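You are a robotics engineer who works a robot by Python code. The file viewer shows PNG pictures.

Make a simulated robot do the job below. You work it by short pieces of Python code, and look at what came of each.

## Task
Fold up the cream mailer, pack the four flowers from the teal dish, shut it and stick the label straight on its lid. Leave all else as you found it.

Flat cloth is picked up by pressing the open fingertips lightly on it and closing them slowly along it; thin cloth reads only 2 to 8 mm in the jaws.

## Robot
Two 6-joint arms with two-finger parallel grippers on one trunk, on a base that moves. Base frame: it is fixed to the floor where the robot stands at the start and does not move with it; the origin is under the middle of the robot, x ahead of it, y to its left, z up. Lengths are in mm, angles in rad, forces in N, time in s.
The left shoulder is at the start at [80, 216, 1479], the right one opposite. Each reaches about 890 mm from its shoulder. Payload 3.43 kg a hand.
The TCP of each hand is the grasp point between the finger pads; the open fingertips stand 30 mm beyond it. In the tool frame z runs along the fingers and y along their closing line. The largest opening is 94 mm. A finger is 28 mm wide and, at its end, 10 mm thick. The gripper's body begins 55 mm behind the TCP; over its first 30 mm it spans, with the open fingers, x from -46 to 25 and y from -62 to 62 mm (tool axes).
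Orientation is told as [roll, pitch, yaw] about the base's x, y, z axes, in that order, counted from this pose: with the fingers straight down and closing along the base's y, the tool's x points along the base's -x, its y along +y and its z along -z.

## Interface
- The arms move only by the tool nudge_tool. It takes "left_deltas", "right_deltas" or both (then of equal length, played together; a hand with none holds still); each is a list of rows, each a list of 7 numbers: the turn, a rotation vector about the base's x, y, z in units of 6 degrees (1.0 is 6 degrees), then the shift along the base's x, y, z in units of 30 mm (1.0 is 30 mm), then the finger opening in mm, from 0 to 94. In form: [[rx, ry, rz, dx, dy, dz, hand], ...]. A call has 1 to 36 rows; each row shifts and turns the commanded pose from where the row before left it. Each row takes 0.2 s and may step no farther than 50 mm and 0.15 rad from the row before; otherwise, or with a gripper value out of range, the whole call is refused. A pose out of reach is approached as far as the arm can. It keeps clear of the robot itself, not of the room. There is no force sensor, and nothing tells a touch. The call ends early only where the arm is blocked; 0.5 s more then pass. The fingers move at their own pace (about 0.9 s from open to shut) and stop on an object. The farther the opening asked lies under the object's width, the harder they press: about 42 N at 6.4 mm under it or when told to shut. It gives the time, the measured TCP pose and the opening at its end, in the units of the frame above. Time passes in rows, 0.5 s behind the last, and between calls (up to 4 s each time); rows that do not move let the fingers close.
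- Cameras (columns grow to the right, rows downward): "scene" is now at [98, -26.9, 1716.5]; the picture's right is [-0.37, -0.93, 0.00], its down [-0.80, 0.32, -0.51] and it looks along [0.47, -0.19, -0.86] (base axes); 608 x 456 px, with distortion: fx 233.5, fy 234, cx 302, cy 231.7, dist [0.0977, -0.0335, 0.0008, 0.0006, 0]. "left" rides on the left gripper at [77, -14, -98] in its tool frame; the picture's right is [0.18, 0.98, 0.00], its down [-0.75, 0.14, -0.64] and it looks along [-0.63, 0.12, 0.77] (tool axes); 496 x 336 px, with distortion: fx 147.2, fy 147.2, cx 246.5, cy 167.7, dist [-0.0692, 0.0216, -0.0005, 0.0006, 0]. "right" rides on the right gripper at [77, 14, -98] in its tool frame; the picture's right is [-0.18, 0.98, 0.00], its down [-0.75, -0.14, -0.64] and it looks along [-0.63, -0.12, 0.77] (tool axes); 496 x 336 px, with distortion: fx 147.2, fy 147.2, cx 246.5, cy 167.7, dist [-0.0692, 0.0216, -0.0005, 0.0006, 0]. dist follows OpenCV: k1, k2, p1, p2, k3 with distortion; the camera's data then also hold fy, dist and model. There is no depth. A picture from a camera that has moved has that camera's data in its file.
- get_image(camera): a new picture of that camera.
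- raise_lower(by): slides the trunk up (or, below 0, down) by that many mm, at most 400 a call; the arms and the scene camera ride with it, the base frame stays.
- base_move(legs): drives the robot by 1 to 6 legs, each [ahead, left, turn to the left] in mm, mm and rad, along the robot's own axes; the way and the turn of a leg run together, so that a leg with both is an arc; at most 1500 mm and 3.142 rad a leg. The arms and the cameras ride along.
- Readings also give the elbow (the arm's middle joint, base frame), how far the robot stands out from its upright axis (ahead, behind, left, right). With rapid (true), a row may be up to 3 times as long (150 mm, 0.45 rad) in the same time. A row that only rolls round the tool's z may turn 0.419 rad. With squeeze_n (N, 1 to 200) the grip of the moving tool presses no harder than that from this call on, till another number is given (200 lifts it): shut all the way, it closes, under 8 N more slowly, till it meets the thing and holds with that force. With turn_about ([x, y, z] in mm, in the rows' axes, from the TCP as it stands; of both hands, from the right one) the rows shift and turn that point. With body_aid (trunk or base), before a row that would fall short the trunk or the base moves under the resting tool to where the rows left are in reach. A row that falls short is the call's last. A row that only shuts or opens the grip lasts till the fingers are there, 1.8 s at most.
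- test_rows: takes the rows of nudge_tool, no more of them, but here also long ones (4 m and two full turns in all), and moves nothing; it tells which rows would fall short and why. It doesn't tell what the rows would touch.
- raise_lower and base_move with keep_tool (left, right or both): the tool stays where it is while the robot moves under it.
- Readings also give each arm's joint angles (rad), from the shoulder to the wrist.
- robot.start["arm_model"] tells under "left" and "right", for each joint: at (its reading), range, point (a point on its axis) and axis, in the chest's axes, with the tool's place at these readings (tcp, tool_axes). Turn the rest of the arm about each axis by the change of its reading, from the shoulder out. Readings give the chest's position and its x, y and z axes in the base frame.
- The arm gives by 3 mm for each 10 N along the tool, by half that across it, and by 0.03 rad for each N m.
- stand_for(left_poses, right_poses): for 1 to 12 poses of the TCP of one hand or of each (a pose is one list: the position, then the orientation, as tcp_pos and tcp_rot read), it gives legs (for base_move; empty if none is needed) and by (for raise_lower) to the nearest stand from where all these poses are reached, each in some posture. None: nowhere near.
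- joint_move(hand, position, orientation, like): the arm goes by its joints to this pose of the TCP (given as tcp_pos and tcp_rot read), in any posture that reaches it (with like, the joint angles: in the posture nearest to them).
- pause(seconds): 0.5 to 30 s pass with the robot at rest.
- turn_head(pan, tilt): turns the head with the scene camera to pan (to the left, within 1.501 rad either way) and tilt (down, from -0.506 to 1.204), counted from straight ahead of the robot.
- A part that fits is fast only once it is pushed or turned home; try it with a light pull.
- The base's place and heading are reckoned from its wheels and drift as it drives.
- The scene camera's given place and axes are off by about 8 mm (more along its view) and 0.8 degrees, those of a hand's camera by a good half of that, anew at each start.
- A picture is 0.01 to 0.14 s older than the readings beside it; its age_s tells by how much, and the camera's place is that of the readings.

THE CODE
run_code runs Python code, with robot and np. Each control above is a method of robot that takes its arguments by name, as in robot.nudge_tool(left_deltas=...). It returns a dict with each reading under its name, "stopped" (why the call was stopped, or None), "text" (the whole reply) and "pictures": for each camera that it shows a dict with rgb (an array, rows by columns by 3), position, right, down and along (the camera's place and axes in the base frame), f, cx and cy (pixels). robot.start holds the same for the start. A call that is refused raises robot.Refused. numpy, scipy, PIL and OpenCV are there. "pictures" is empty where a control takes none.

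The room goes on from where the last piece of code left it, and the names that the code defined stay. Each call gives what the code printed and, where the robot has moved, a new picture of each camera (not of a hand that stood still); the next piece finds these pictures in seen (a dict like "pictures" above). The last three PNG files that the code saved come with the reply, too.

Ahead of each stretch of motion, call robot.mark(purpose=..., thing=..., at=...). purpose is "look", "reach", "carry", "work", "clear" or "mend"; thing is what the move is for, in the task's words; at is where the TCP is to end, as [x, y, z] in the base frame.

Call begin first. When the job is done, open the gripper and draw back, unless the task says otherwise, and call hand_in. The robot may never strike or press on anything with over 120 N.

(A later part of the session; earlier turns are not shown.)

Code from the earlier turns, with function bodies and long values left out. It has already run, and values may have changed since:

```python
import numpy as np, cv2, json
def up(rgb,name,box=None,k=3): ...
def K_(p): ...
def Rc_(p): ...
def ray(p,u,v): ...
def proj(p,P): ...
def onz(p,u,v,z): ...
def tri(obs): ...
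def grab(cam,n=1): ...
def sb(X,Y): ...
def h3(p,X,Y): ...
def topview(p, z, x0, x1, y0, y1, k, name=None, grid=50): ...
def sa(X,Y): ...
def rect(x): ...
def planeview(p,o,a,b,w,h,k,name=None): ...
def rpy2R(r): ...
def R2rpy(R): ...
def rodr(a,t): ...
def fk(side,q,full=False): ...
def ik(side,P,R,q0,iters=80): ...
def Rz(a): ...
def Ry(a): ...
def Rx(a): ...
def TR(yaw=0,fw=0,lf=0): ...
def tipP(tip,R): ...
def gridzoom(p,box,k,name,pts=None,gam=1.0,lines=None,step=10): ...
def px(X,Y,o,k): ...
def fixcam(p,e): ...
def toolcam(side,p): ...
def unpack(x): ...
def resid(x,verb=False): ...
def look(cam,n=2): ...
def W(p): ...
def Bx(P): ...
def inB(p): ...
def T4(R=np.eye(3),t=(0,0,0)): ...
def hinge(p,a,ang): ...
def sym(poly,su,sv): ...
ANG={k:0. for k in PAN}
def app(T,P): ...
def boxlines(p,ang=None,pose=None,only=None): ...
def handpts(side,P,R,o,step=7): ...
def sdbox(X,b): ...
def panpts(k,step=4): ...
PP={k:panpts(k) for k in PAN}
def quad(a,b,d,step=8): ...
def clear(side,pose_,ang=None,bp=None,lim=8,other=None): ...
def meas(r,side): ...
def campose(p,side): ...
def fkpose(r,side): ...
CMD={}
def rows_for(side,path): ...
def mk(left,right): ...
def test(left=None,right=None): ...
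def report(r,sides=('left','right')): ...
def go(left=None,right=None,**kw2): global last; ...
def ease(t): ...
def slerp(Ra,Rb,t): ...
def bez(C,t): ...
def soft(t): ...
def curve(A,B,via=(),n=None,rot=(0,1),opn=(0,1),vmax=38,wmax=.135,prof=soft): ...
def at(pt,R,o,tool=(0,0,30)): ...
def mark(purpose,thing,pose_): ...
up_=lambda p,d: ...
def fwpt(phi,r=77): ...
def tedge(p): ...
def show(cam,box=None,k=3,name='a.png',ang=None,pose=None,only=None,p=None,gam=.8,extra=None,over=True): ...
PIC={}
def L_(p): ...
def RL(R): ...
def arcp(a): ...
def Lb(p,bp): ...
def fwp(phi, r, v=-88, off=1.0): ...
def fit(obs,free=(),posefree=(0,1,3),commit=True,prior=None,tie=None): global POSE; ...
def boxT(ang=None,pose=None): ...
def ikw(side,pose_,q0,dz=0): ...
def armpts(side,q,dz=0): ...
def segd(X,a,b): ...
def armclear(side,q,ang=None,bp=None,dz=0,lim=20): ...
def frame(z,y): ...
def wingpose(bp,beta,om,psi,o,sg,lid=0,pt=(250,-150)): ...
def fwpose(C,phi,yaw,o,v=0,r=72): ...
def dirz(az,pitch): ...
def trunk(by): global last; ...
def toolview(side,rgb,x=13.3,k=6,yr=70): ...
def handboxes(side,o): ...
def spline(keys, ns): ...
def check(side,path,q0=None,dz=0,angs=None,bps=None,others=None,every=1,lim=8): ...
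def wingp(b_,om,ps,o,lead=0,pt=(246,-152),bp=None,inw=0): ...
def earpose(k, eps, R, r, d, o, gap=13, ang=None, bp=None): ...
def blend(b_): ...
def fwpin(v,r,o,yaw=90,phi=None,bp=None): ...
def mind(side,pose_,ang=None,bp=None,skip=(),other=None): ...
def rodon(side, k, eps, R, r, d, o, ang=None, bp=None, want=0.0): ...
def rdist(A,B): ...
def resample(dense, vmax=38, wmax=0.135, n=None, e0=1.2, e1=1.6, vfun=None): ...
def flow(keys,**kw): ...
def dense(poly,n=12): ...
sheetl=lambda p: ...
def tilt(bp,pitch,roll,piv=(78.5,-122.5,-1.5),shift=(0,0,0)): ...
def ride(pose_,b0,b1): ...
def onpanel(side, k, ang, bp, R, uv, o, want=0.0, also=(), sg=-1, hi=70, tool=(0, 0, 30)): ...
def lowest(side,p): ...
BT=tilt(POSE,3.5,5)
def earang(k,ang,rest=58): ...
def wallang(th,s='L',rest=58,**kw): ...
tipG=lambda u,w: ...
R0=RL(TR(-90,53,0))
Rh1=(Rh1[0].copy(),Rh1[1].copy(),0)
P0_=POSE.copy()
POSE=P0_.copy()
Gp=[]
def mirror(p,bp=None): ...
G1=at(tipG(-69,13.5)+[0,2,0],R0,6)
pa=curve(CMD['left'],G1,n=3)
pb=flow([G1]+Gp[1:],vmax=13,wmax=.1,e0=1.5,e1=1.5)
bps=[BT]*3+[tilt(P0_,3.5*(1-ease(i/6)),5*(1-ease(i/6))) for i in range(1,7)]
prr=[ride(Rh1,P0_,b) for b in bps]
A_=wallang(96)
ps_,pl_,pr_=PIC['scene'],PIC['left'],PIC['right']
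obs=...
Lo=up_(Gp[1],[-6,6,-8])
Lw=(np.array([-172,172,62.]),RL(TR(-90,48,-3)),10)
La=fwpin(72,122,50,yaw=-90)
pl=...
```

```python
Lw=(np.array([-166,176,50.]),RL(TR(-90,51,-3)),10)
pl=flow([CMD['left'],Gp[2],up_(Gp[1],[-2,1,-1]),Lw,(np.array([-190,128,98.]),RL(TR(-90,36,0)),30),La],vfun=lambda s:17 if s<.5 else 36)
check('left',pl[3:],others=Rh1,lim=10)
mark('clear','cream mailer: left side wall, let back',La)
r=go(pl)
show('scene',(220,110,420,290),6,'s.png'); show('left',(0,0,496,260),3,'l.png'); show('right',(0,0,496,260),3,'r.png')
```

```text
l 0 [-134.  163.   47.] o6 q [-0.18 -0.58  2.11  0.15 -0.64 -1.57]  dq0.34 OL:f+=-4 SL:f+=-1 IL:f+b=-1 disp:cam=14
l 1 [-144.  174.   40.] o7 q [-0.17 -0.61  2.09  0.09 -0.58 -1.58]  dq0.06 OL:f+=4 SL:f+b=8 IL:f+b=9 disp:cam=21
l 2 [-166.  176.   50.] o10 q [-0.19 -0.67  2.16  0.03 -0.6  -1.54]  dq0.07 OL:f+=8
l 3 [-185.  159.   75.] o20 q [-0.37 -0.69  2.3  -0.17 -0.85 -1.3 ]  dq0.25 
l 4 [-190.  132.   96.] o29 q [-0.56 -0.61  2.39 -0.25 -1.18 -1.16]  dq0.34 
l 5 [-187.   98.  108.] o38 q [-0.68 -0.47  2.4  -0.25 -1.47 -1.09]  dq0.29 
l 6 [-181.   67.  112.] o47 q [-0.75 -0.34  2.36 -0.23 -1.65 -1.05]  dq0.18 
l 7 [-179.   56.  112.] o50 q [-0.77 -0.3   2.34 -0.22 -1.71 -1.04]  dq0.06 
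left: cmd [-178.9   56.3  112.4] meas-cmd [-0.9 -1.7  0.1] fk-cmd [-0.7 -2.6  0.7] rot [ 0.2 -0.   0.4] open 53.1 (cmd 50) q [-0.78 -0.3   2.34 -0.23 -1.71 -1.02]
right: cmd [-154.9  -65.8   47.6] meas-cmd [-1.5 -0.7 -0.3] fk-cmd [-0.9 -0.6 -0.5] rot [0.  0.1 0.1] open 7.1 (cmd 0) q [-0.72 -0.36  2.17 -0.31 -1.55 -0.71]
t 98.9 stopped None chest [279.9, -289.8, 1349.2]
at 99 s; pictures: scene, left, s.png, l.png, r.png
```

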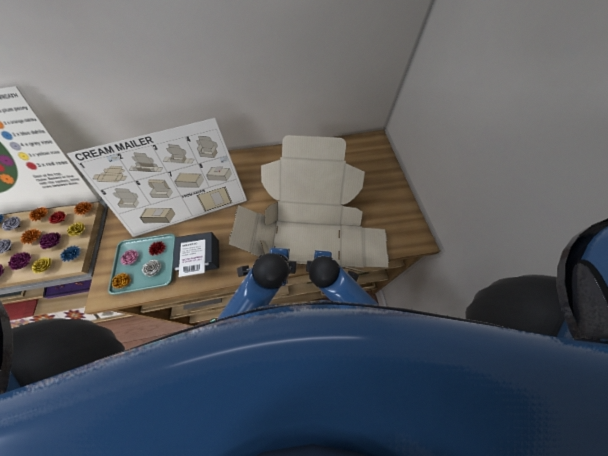

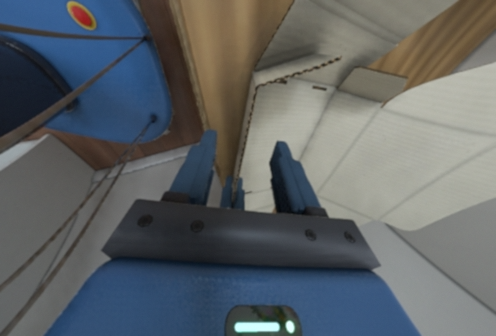

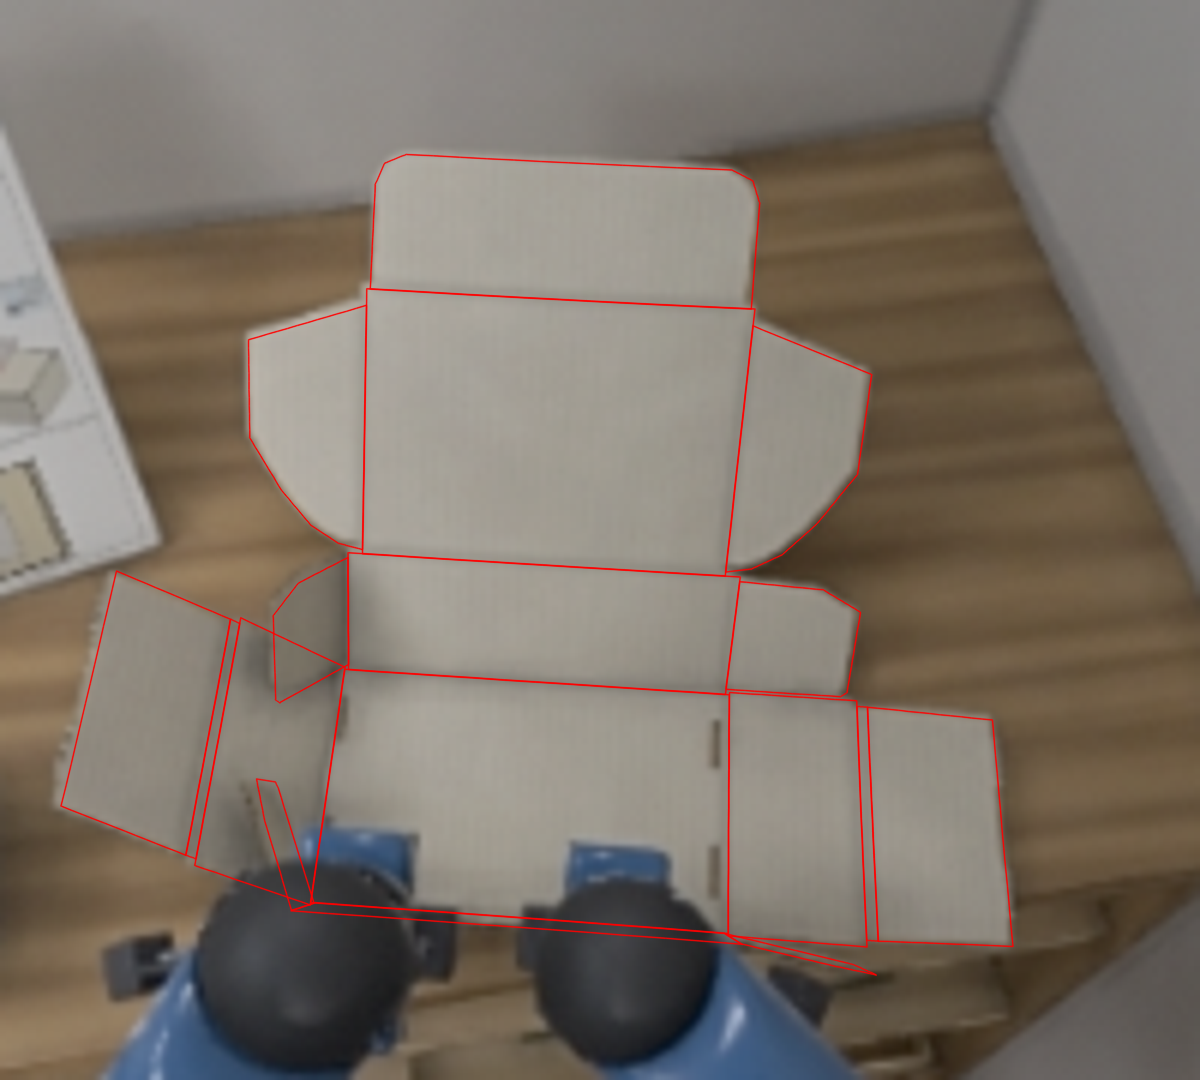

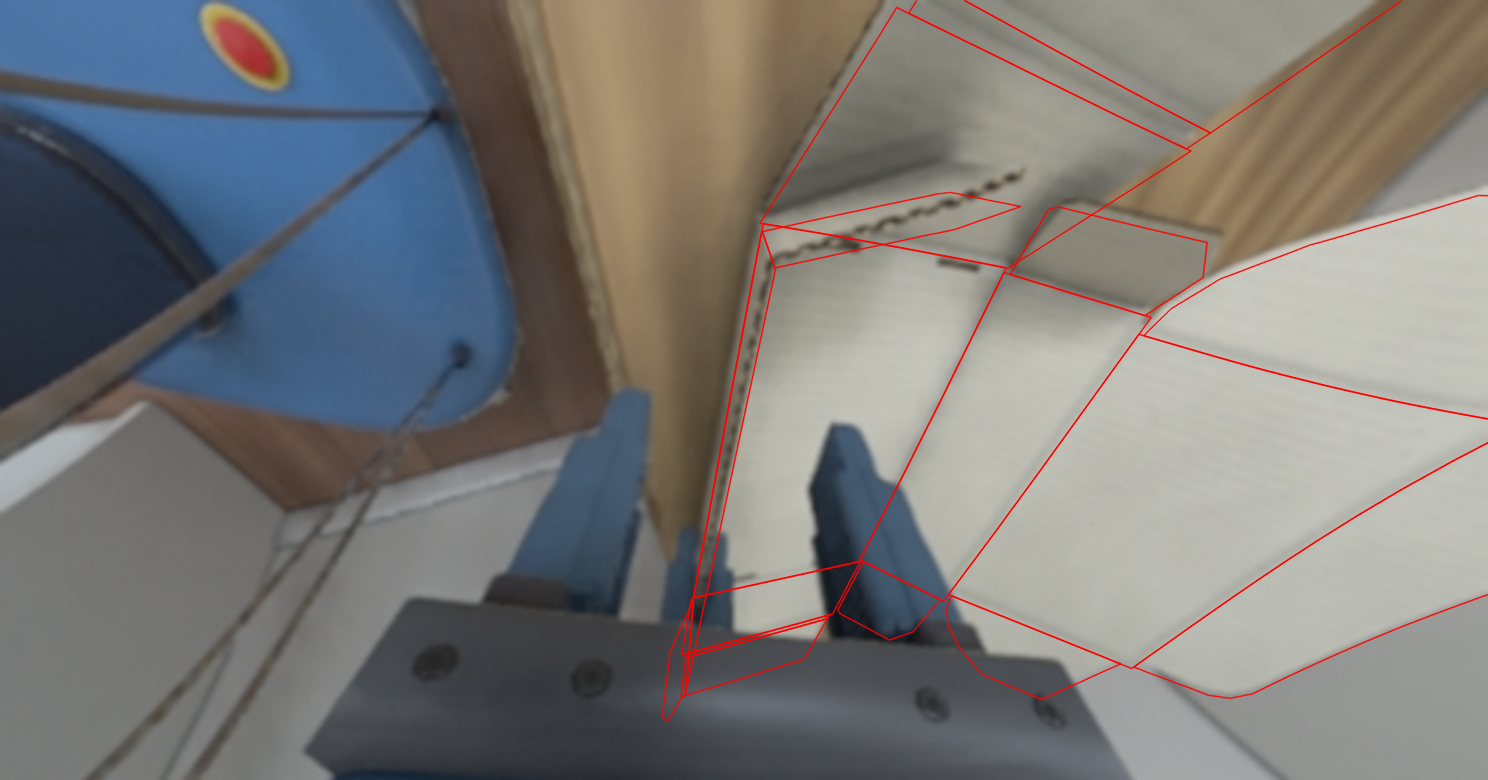

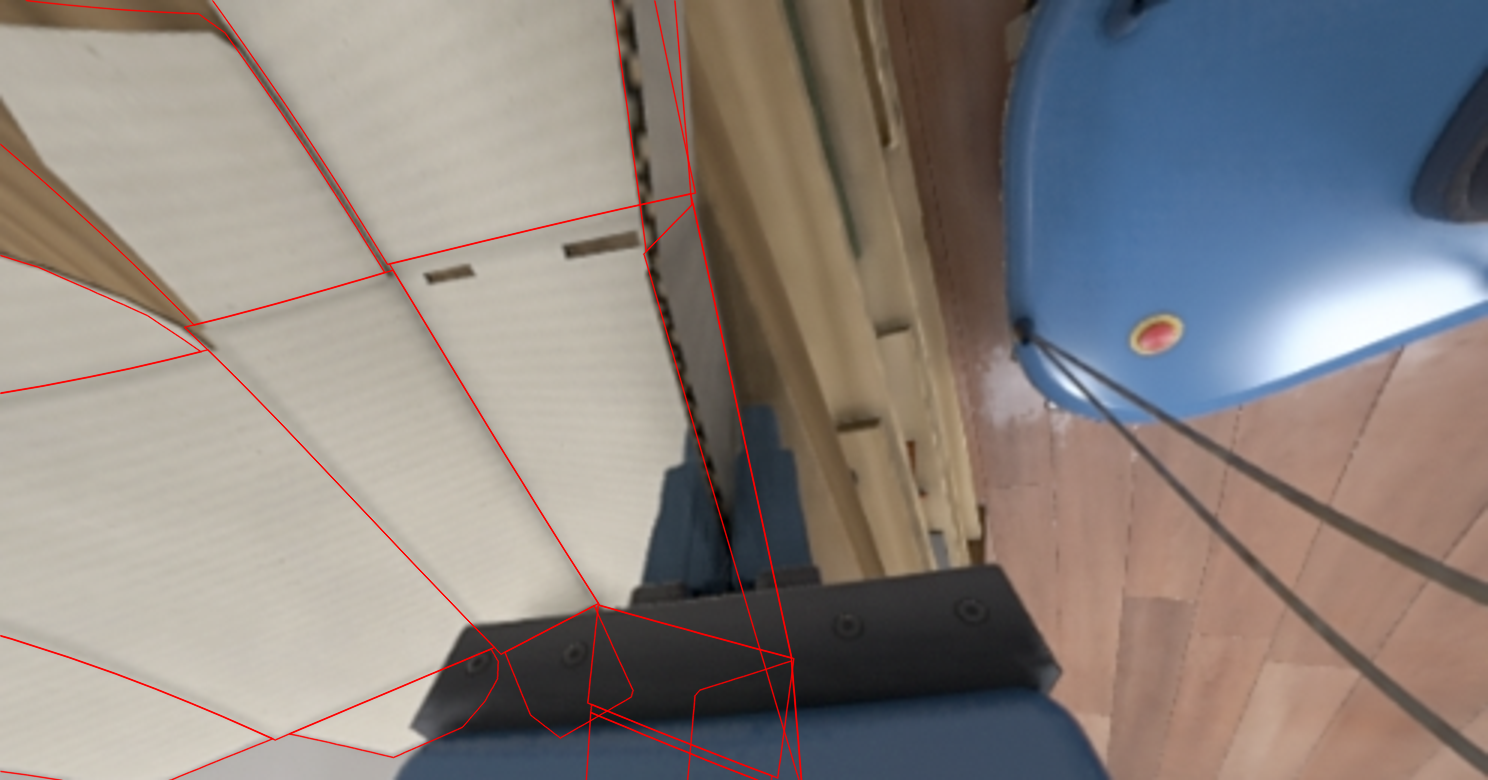

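```python
ps_,pl_,pr_=PIC['scene'],PIC['left'],PIC['right']
obs=[(ps_,(220,110),6,[('floor',(41.5,-116.6),(714,744)),('floor',(-41.5,-116.6),(714,872)),('floor',(41.5,116.6),(342,717)),
   ('WL',(278,180),(246,333)),('WR',(278,-180),(868,373)),('tuck',((381,-90),(381,90)),(560,160)),('IL',(72.6,283.5),(112,572)),('IL',(-72.6,283.5),(55,806)),('IR',(72.6,-283.5),(990,719)),('IR',(-72.6,-283.5),(1014,947)),('BER',(138.5,-194.5),(856,610))]),
 (pl_,(0,0),3,[('FEL',(-138.5,194.5),(1023,172)),('FW',(-155.5,120),(768,262)),('BEL',(138.5,194.5),(1222,233)),('BEL',(85,194.5),(1072,200)),('floor',(41.5,116.6),(958,264)),('OL',((-80,122.5),(-80,201.5)),(820,105)),('BW',(156.5,120),(1150,312))]),
 (pr_,(0,0),3,[('floor',(41.5,-116.6),(449,274)),('floor',(-41.5,-116.6),(602,244)),('FW',((-155.5,-120),(-155.5,120)),(672,330)),('FER',((-153.5,-120),(-151.4,-170.3)),(640,100))])]
fit(obs,free=['BW','lid','OL','FW','FEL','BEL','FER'])
def finger(side,k,ang,bp,R,uv,o,sy,want=0.,hi=25,sg=-1,also=()):
    # one finger (sy=+1/-1 in tool y) touching a face of panel k
    T=boxT(ang,bp); X=np.vstack([app(T[j],PP[j]) for j in (k,)+tuple(also)]); hb=handboxes(side,o); hb=hb[2:4] if sy>0 else hb[:2]; lo=0
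    f=lambda g:at(app(T[k],[uv[0],uv[1],sg*g]),R,o,(0,sy*(o/2+4.5),30))
    for _ in range(14):
        g=(lo+hi)/2; Xt=(X-f(g)[0])@R
        if min(sdbox(Xt,b).min() for b in hb)>want+1.5: hi=g
        else: lo=g
    return f(hi),hi
FRk=[(ANG['FER'],26,52,(90,23,5),6),(20,26,52,(90,21,11),0),(50,26,52,(90,18,18),0),(85,24,53,(90,14,25),0),(122,22,54,(90,10,30),0)]
FR=[]
for e,r_,d,o,wn in FRk:
    p,g=finger('right','FER',{'FER':e},None,RL(TR(*o)),(-78.5-r_,-120-d),40,1,want=wn,hi=30); FR.append(p); print(round(e),p[0].round(0),round(g),lowest('right',p)[:4],clear('right',p,{'FER':e},lim=15))
```

```text
pose [-55.8 -18.    0.   -1.8   0.    0. ] {'BW': 48.5, 'lid': -2.6, 'OL': 42.5, 'FW': 67.0, 'FEL': 63.8, 'BEL': 63.7, 'FER': -10.7} res [ 0.2  0.4  0.1  0.   0.1  0.9 -0.3  1.  -0.5 -0.2  0.2 -0.4  0.2 -0.
  0.4 -0.4 -0.1 -0.9 -0.4 -0.2 -0.2  0.4  0.   0.4 -0.2  0.   0.2 -0.
 -0.2 -0.4  0.5 -1.3  0.3 -0.7  0.6 -0.5 -0.1 -1.   0.3  0.  -0.   0.
 -0.  -0.  -0.  -0.  -0. ]
-11 [-163. -186.   51.] 17 [29.7, 56.1, 10.6, 35.8] {'FER': ('f+b', 7.5)}
20 [-132. -196.   63.] 12 [39.4, 65.9, 22.2, 47.5] {'FER': ('f+b', 1.5)}
50 [-108. -192.   70.] 14 [44.7, 71.0, 30.3, 55.7] {'FER': ('f+', 1.5)}
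85 [ -84. -171.   74.] 14 [46.1, 71.9, 35.3, 60.4] {'FER': ('f+', 1.5)}
122 [ -80. -136.   70.] 12 [40.3, 65.5, 33.0, 57.7] {'FER': ('f+', 1.5)}
at 99 s; pictures: none, as the robot has not moved
```

```python
BRk=[(0,60,65,(90,10,42),5,48.5,-3),(25,48,56,(90,9,40),0,54,-3),(55,34,51,(90,6,38),0,60,-3),(88,24,51,(90,6,36),0,62,-3),(117,18,60,(90,8,35),0,60,-3)]
BR=[rodon('right','BER',e,RL(TR(*o)),r_,d,6,ang={'BW':b,'lid':l},want=wn)[0] for e,r_,d,o,wn,b,l in BRk]
for k,p in zip(BRk,BR): print(k[0],p[0].round(0),'tip',(p[0]+30*p[1][:,2]).round(0),lowest('right',p),clear('right',p,{'FER':58,'BER':k[0],'BW':k[5],'lid':k[6]},lim=25))
q=check('right',BR,angs=[{'FER':58,'BER':k[0],'BW':k[5]} for k in BRk],lim=10)
Lp=fwpin(62,52,26,yaw=-90)
Rs1=(Rh1[0]+[0,-22,2],Rh1[1],28)
prr=flow([(Rh1[0],Rh1[1],7),up_((Rh1[0],Rh1[1],26),[0,-2,0]),(Rh1[0]+[-3,-55,2],Rh1[1],36),FR[0]],vmax=34)
pl=flow([CMD['left'],fwpin(65,88,40,yaw=-90),Lp],n=len(prr))
check('right',prr,others=pl,lim=10); check('left',pl,others=prr,lim=10)
```

```text
0 [  81. -227.   40.] tip [  87. -207.   18.] [8.9, 30.5, 6.9, 28.1, 55.3, 70.6, 105.1, 30.7] {'BER': ('f+b', 6.5)}
25 [  40. -222.   62.] tip [  45. -203.   39.] [30.3, 52.7, 28.5, 50.5, 79.8, 96.0, 131.8, 57.6] {'BER': ('f+', 1.5)}
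55 [   4. -203.   69.] tip [   8. -184.   45.] [36.6, 59.9, 35.4, 58.4, 91.1, 108.5, 145.0, 70.8] {'BER': ('f+', 1.5)}
88 [ -19. -172.   69.] tip [ -15. -154.   45.] [36.9, 60.8, 35.7, 59.3, 93.4, 111.6, 149.4, 75.8] {'BER': ('f+', 1.5)}
117 [ -28. -140.   70.] tip [ -23. -123.   45.] [37.5, 61.5, 35.8, 59.5, 92.7, 111.3, 150.2, 77.3] {'FER': ('body', 16.8), 'BER': ('f-', 1.5)}
r 0 [  81. -227.   40.] o6 q [ 0.42  0.25  1.38  0.75 -1.62 -1.72]  dq1.15 BER:f+b=6
r 1 [  40. -222.   62.] o6 q [ 0.43  0.14  1.62  0.72 -1.72 -1.65]  dq0.23 BER:f+=2
r 2 [   4. -203.   69.] o6 q [ 0.39  0.06  1.75  0.69 -1.79 -1.59]  dq0.14 BER:f+=2
r 3 [ -19. -172.   69.] o6 q [ 0.3  -0.02  1.86  0.65 -1.76 -1.52]  dq0.10 BER:f+=2
r 4 [ -28. -140.   70.] o6 q [ 0.2  -0.07  1.92  0.61 -1.68 -1.44]  dq0.10 BER:f-=2
r 0 [-155.  -66.   48.] o16 q [-0.71 -0.35  2.17 -0.31 -1.55 -0.72]  dq0.01 FW:f+b=4
r 1 [-156.  -83.   48.] o30 q [-0.67 -0.39  2.19 -0.3  -1.53 -0.76]  dq0.05 
r 2 [-158. -115.   49.] o35 q [-0.56 -0.46  2.24 -0.27 -1.48 -0.86]  dq0.11 
r 3 [-160. -147.   50.] o38 q [-0.39 -0.53  2.29 -0.19 -1.4  -1.01]  dq0.17 
r 4 [-162. -176.   51.] o39 q [-0.18 -0.59  2.31 -0.07 -1.33 -1.21]  dq0.21 FER:f+b=8
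r 5 [-163. -186.   51.] o40 q [-0.1  -0.6   2.32 -0.02 -1.31 -1.29]  dq0.08 FER:f+b=8
l 0 [-177.   55.  107.] o48 q [-0.77 -0.3   2.32 -0.22 -1.69 -1.03]  dq0.03 
l 1 [-172.   52.   93.] o44 q [-0.76 -0.3   2.27 -0.22 -1.64 -1.02]  dq0.05 
l 2 [-166.   50.   78.] o39 q [-0.76 -0.29  2.22 -0.22 -1.59 -1.02]  dq0.05 
l 3 [-161.   49.   64.] o33 q [-0.75 -0.28  2.17 -0.22 -1.55 -1.01]  dq0.05 
l 4 [-155.   47.   52.] o28 q [-0.74 -0.28  2.12 -0.22 -1.51 -1.01]  dq0.05 
l 5 [-153.   47.   48.] o26 q [-0.74 -0.27  2.11 -0.21 -1.49 -1.02]  dq0.02 FW:f+b=10
at 99 s; pictures: none, as the robot has not moved
```

```python
Ro=(Rh1[0],Rh1[1],36)
prr=[Ro,Ro]+flow([Ro,(Rh1[0]+[-3,-55,2],Rh1[1],38),FR[0]],vmax=34)
Lh=(Lp[0],Lp[1],0)
pl=flow([CMD['left'],fwpin(65,88,38,yaw=-90),Lp],n=5)+[Lh]*4
mark('reach','cream mailer: front wall and front-right ear',FR[0])
r=go(pl,prr,squeeze_n=40)
if not r['stopped'] and r['left_opening']<9:
    mark('work','cream mailer: fold the front-right ear in',FR[-1])
    r=go(None,flow([CMD['right']]+FR[1:],vmax=24,e1=1.5))
A_={'FER':122}
show('scene',(220,110,420,290),6,'s.png',ang=A_); show('left',(0,0,496,260),3,'l.png',ang=A_); show('right',(0,0,496,260),3,'r.png',ang=A_)
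```

```text
left: cmd [-153.3   47.1   47.6] meas-cmd [-1.2 -0.7  0.9] fk-cmd [-1.7 -1.8  1.5] rot [0.1 0.2 0.1] open 6.9 (cmd 0) q [-0.75 -0.28  2.11 -0.22 -1.5  -1.01]
right: cmd [-163.3 -185.9   50.6] meas-cmd [-2.2  1.1  1.7] fk-cmd [-2.   0.3  1.6] rot [-0.1 -0.   0.3] open 45.4 (cmd 40) q [-0.11 -0.61  2.33 -0.03 -1.31 -1.28]
t 101.5 stopped None chest [279.7, -289.8, 1349.2]
left: cmd [-153.3   47.1   47.6] meas-cmd [-1.3 -0.6  0.8] fk-cmd [-1.4 -1.5  1.7] rot [ 0.2 -0.   0.4] open 6.9 (cmd 0) q [-0.75 -0.28  2.11 -0.22 -1.5  -1.  ]
right: cmd [ -79.5 -135.9   69.9] meas-cmd [ 0.7  0.3 -0.7] fk-cmd [-0.7  0.1  0.3] rot [-0.   0.1  0.1] open 39.2 (cmd 40) q [ 0.14 -0.24  2.1   0.51 -1.65 -1.4 ]
t 103.4 stopped None chest [279.8, -289.8, 1349.2]
at 103 s; pictures: scene, right, left, s.png, l.png, r.png
```

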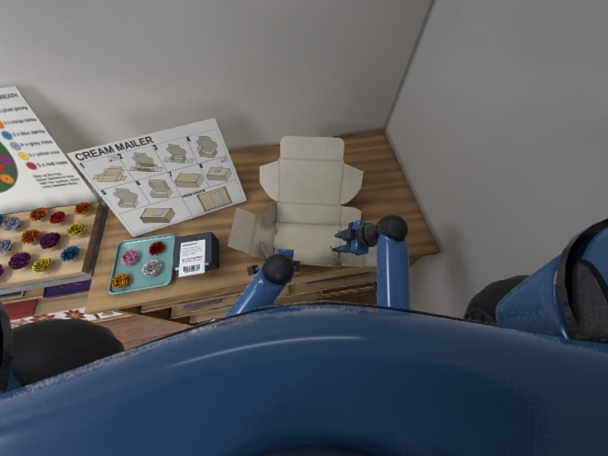

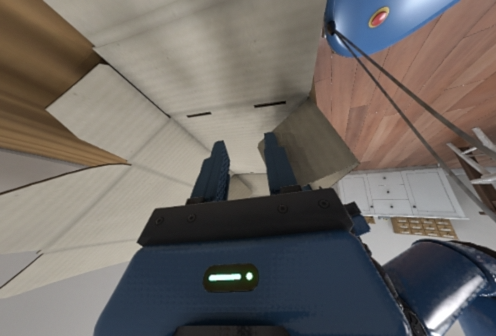

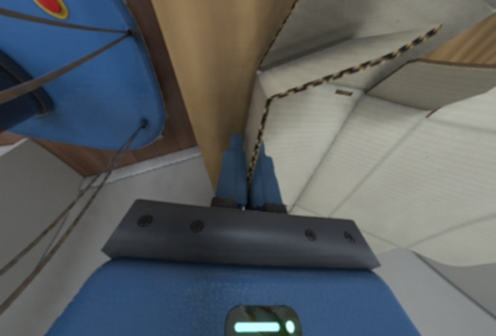

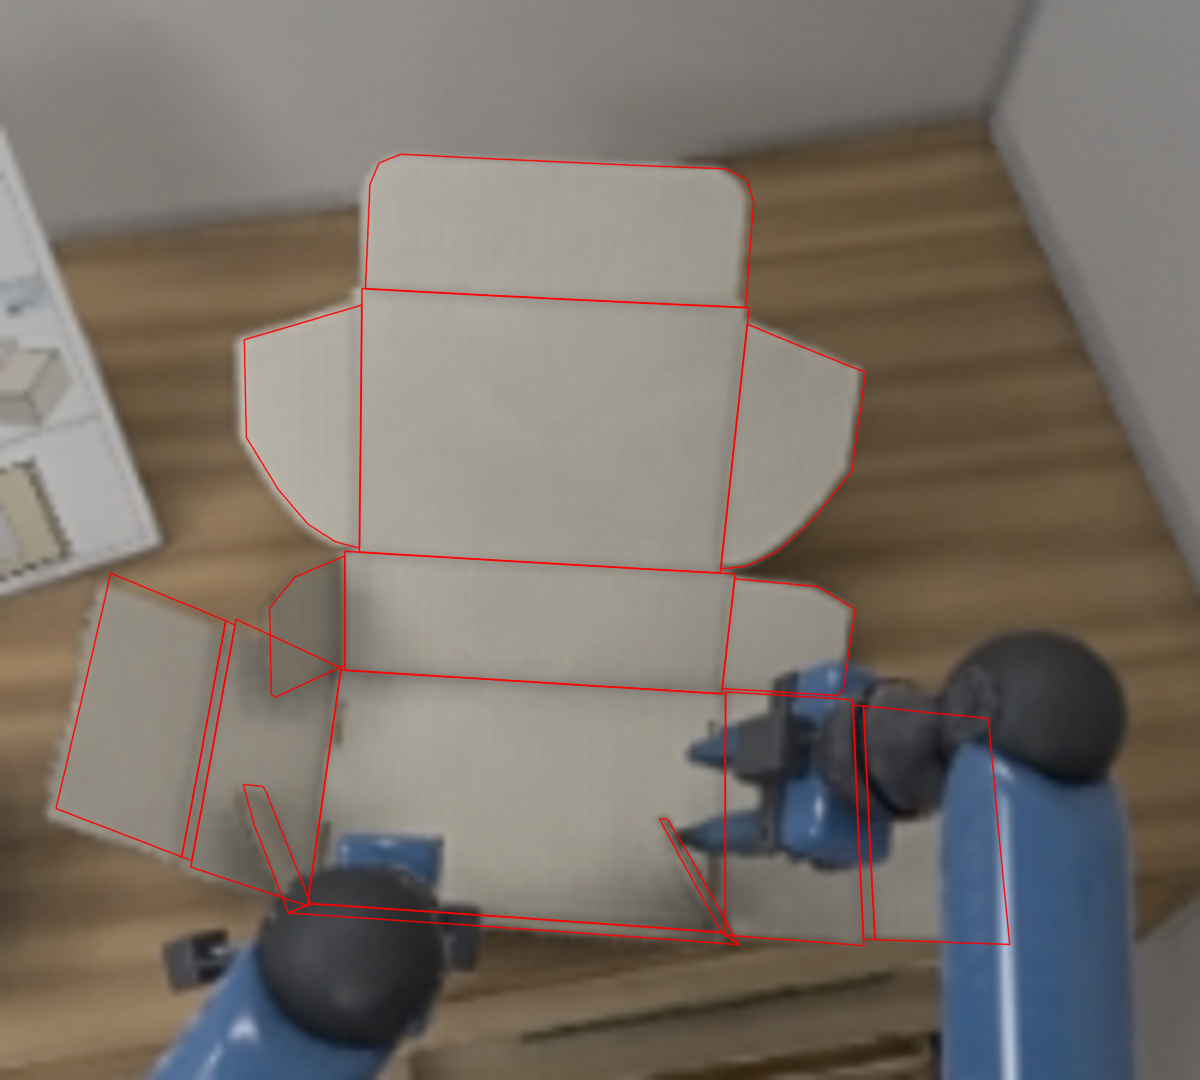

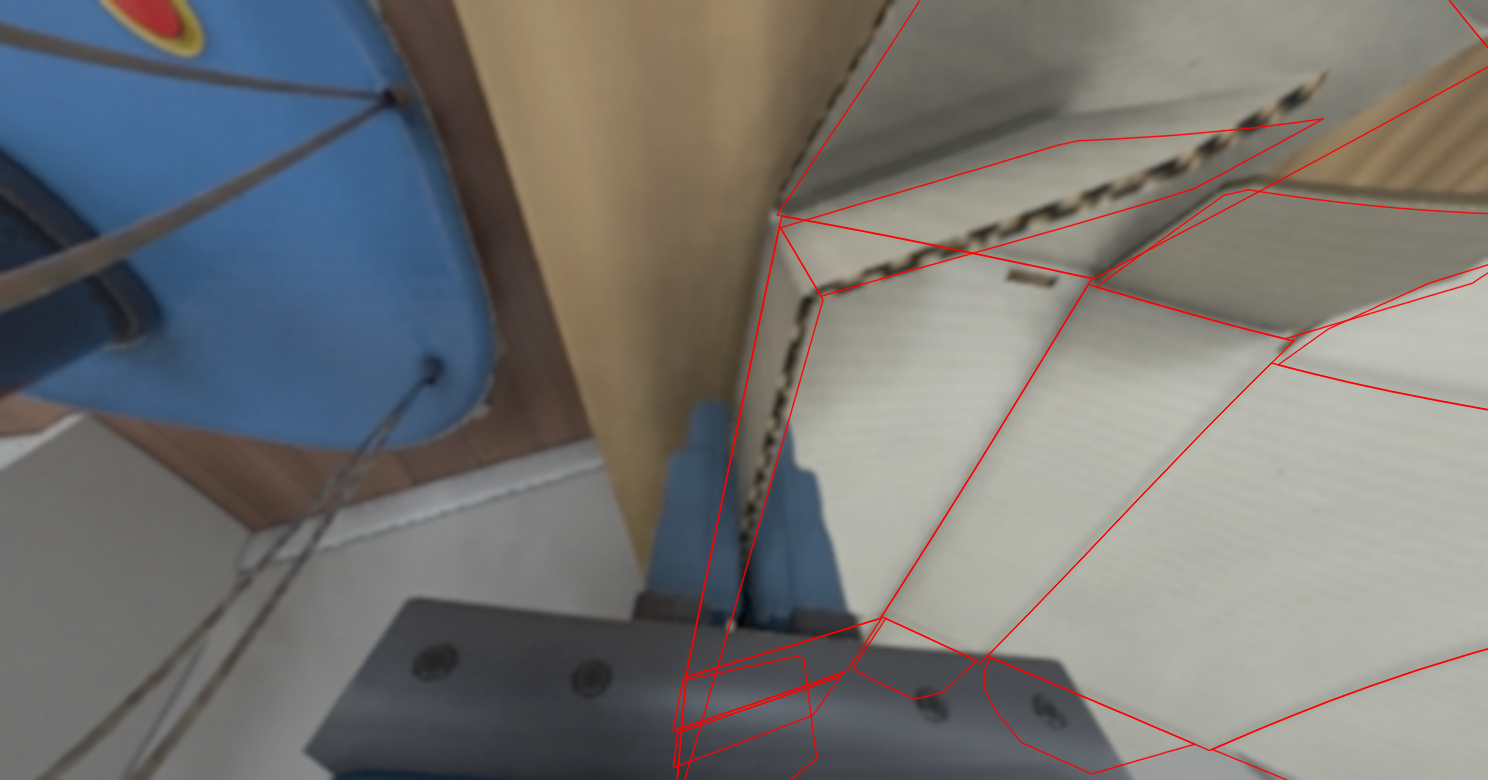

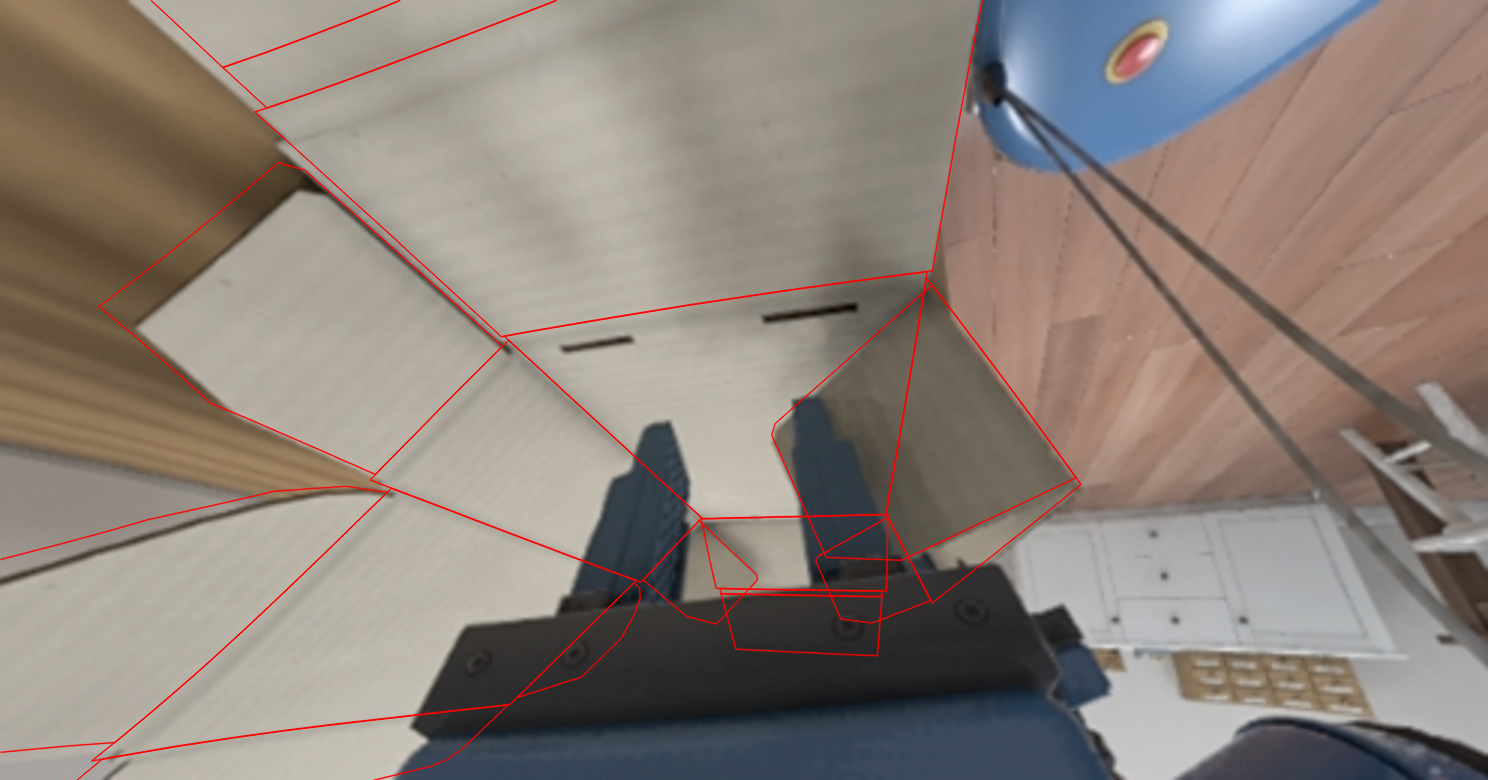

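```python
POSE[:2]+=[-.7,1.5]; ANG.update(FER=59,FEL=61,BEL=62)
BR=[rodon('right','BER',e,RL(TR(*o)),r_,d,6,ang={'BW':b,'lid':l},want=wn)[0] for e,r_,d,o,wn,b,l in BRk]
Bpre=up_(BR[0],-BR[0][1][:,2]*40+[-6,0,4])
keys=[CMD['right'],(np.array([-62,-175,80.]),RL(TR(90,10,32)),30),(np.array([0,-226,86.]),RL(TR(90,10,37)),10),Bpre,BR[0]]
pa=flow(keys,vfun=lambda s:36 if s<.72 else 20,e1=1.2)
pb=flow(BR,vmax=22,e0=1,e1=1.5)
check('right',pa,others=Lh,lim=14); print(len(pb))
```

```text
r 0 [ -75. -148.   73.] o37 q [ 0.2  -0.22  2.1   0.53 -1.68 -1.44]  dq0.06 FER:f+b=0
r 1 [ -61. -176.   80.] o30 q [ 0.3  -0.17  2.06  0.58 -1.74 -1.51]  dq0.11 FER:f+=10
r 2 [ -39. -199.   84.] o21 q [ 0.38 -0.09  1.99  0.63 -1.79 -1.56]  dq0.08 
r 3 [ -13. -218.   86.] o13 q [ 0.43 -0.01  1.89  0.67 -1.81 -1.59]  dq0.10 
r 4 [  15. -235.   86.] o9 q [ 0.47  0.08  1.77  0.71 -1.81 -1.62]  dq0.12 
r 5 [  44. -249.   83.] o8 q [ 0.49  0.17  1.64  0.74 -1.79 -1.66]  dq0.14 rwall:wrist=18
r 6 [  69. -251.   72.] o6 q [ 0.49  0.24  1.5   0.76 -1.74 -1.69]  dq0.14 rwall:wrist=6
r 7 [  76. -242.   58.] o6 q [ 0.46  0.25  1.44  0.76 -1.69 -1.71]  dq0.06 BER:f+=13 rwall:wrist=13
r 8 [  80. -231.   45.] o6 q [ 0.43  0.25  1.4   0.75 -1.64 -1.71]  dq0.05 BER:f+b=10 rwall:wrist=24
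r 9 [  81. -226.   40.] o6 q [ 0.42  0.25  1.39  0.75 -1.62 -1.72]  dq0.02 BER:f+b=6
9
at 103 s; pictures: none, as the robot has not moved
```

```python
BRk[0]=(0,60,65,(90,10,39),5,48.5,-3)
BR[0]=rodon('right','BER',0,RL(TR(90,10,39)),60,65,6,want=5)[0]
keys=[CMD['right'],(np.array([-60,-172,80.]),RL(TR(90,10,31)),30),(np.array([4,-212,90.]),RL(TR(90,10,33)),10),(np.array([66,-230,76.]),RL(TR(90,10,36)),6),BR[0]]
pa=flow(keys,vfun=lambda s:36 if s<.72 else 20,e1=1.2)
pb=flow(BR,vmax=22,e0=1,e1=1.5)
check('right',pa,others=Lh,lim=20)
```

```text
r 0 [ -74. -148.   73.] o37 q [ 0.19 -0.22  2.09  0.53 -1.68 -1.44]  dq0.05 FER:f+b=1
r 1 [ -57. -175.   81.] o29 q [ 0.29 -0.16  2.06  0.56 -1.75 -1.5 ]  dq0.10 FER:f+=14
r 2 [ -31. -195.   87.] o20 q [ 0.35 -0.07  1.99  0.59 -1.79 -1.53]  dq0.08 
r 3 [  -1. -210.   90.] o11 q [ 0.38  0.02  1.9   0.61 -1.8  -1.55]  dq0.09 
r 4 [  30. -222.   89.] o8 q [ 0.39  0.11  1.78  0.63 -1.79 -1.57]  dq0.12 BER:f-=16
r 5 [  61. -230.   80.] o6 q [ 0.4   0.19  1.63  0.65 -1.74 -1.61]  dq0.15 BER:f+=5
r 6 [  74. -229.   65.] o6 q [ 0.4   0.22  1.53  0.67 -1.69 -1.65]  dq0.10 BER:f+=6
r 7 [  79. -226.   48.] o6 q [ 0.4   0.24  1.45  0.69 -1.64 -1.68]  dq0.08 BER:f+b=8
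r 8 [  81. -224.   40.] o6 q [ 0.4   0.24  1.42  0.7  -1.62 -1.7 ]  dq0.03 BER:f+b=6
at 103 s; pictures: none, as the robot has not moved
```

```python
keys=[CMD['right'],(np.array([-60,-172,80.]),RL(TR(90,10,31)),30),(np.array([6,-212,93.]),RL(TR(90,10,33)),10),(np.array([73,-230,79.]),RL(TR(90,10,36)),6),up_(BR[0],[1,0,1])]
pa=flow(keys,vfun=lambda s:36 if s<.72 else 20,e1=1.2)
pb=flow([keys[-1]]+BR[1:],vmax=22,e0=1,e1=1.5)
check('right',pa[3:],others=Lh,lim=12)
mark('reach','cream mailer: back-right ear',BR[0]); r=go(None,pa)
if not r['stopped']:
    mark('work','cream mailer: fold the back-right ear in',BR[-1]); r=go(None,pb)
A_={'BER':117,'BW':62}
show('scene',(220,110,420,290),6,'s.png',ang=A_); show('left',(0,0,496,260),3,'l.png',ang=A_); show('right',(0,0,496,260),3,'r.png',ang=A_)
```

```text
r 0 [   2. -211.   93.] o11 q [ 0.38  0.03  1.89  0.61 -1.8  -1.55]  dq0.27 
r 1 [  35. -222.   93.] o9 q [ 0.39  0.12  1.78  0.63 -1.79 -1.57]  dq0.12 
r 2 [  67. -229.   84.] o7 q [ 0.4   0.21  1.63  0.65 -1.75 -1.6 ]  dq0.15 BER:f+=10
r 3 [  79. -229.   68.] o6 q [ 0.4   0.24  1.52  0.67 -1.69 -1.64]  dq0.10 BER:f+=11
r 4 [  82. -226.   49.] o6 q [ 0.4   0.24  1.45  0.69 -1.64 -1.68]  dq0.08 BER:f+b=11
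r 5 [  82. -224.   41.] o6 q [ 0.4   0.25  1.42  0.7  -1.62 -1.69]  dq0.03 BER:f+b=7
left: cmd [-153.3   47.1   47.6] meas-cmd [-1.5 -0.6  0.8] fk-cmd [-2.2 -0.9  1. ] rot [0.1 0.1 0.3] open 6.9 (cmd 0) q [-0.75 -0.28  2.11 -0.22 -1.5  -1.  ]
right: cmd [  82.3 -224.4   41.4] meas-cmd [-1.3 -2.1 -0.5] fk-cmd [-1.8 -0.9 -0.1] rot [-0.  -0.2  0. ] open 6.9 (cmd 6) q [ 0.4   0.24  1.43  0.7  -1.62 -1.7 ]
t 105.5 stopped None chest [279.8, -289.8, 1349.2]
left: cmd [-153.3   47.1   47.6] meas-cmd [-1.1 -1.3  0.6] fk-cmd [-2.1 -1.1  1.5] rot [0.1 0.2 0.4] open 6.9 (cmd 0) q [-0.75 -0.28  2.11 -0.22 -1.51 -1.  ]
right: cmd [ -28.2 -138.5   69.5] meas-cmd [-0.7 -2.8 -1.9] fk-cmd [-0.4 -1.7 -0.5] rot [-0.1  0.2  0.2] open 6.9 (cmd 6) q [ 0.2  -0.08  1.92  0.62 -1.68 -1.44]
t 107.8 stopped None chest [279.5, -289.9, 1349.2]
at 108 s; pictures: scene, right, s.png, l.png, r.png
```

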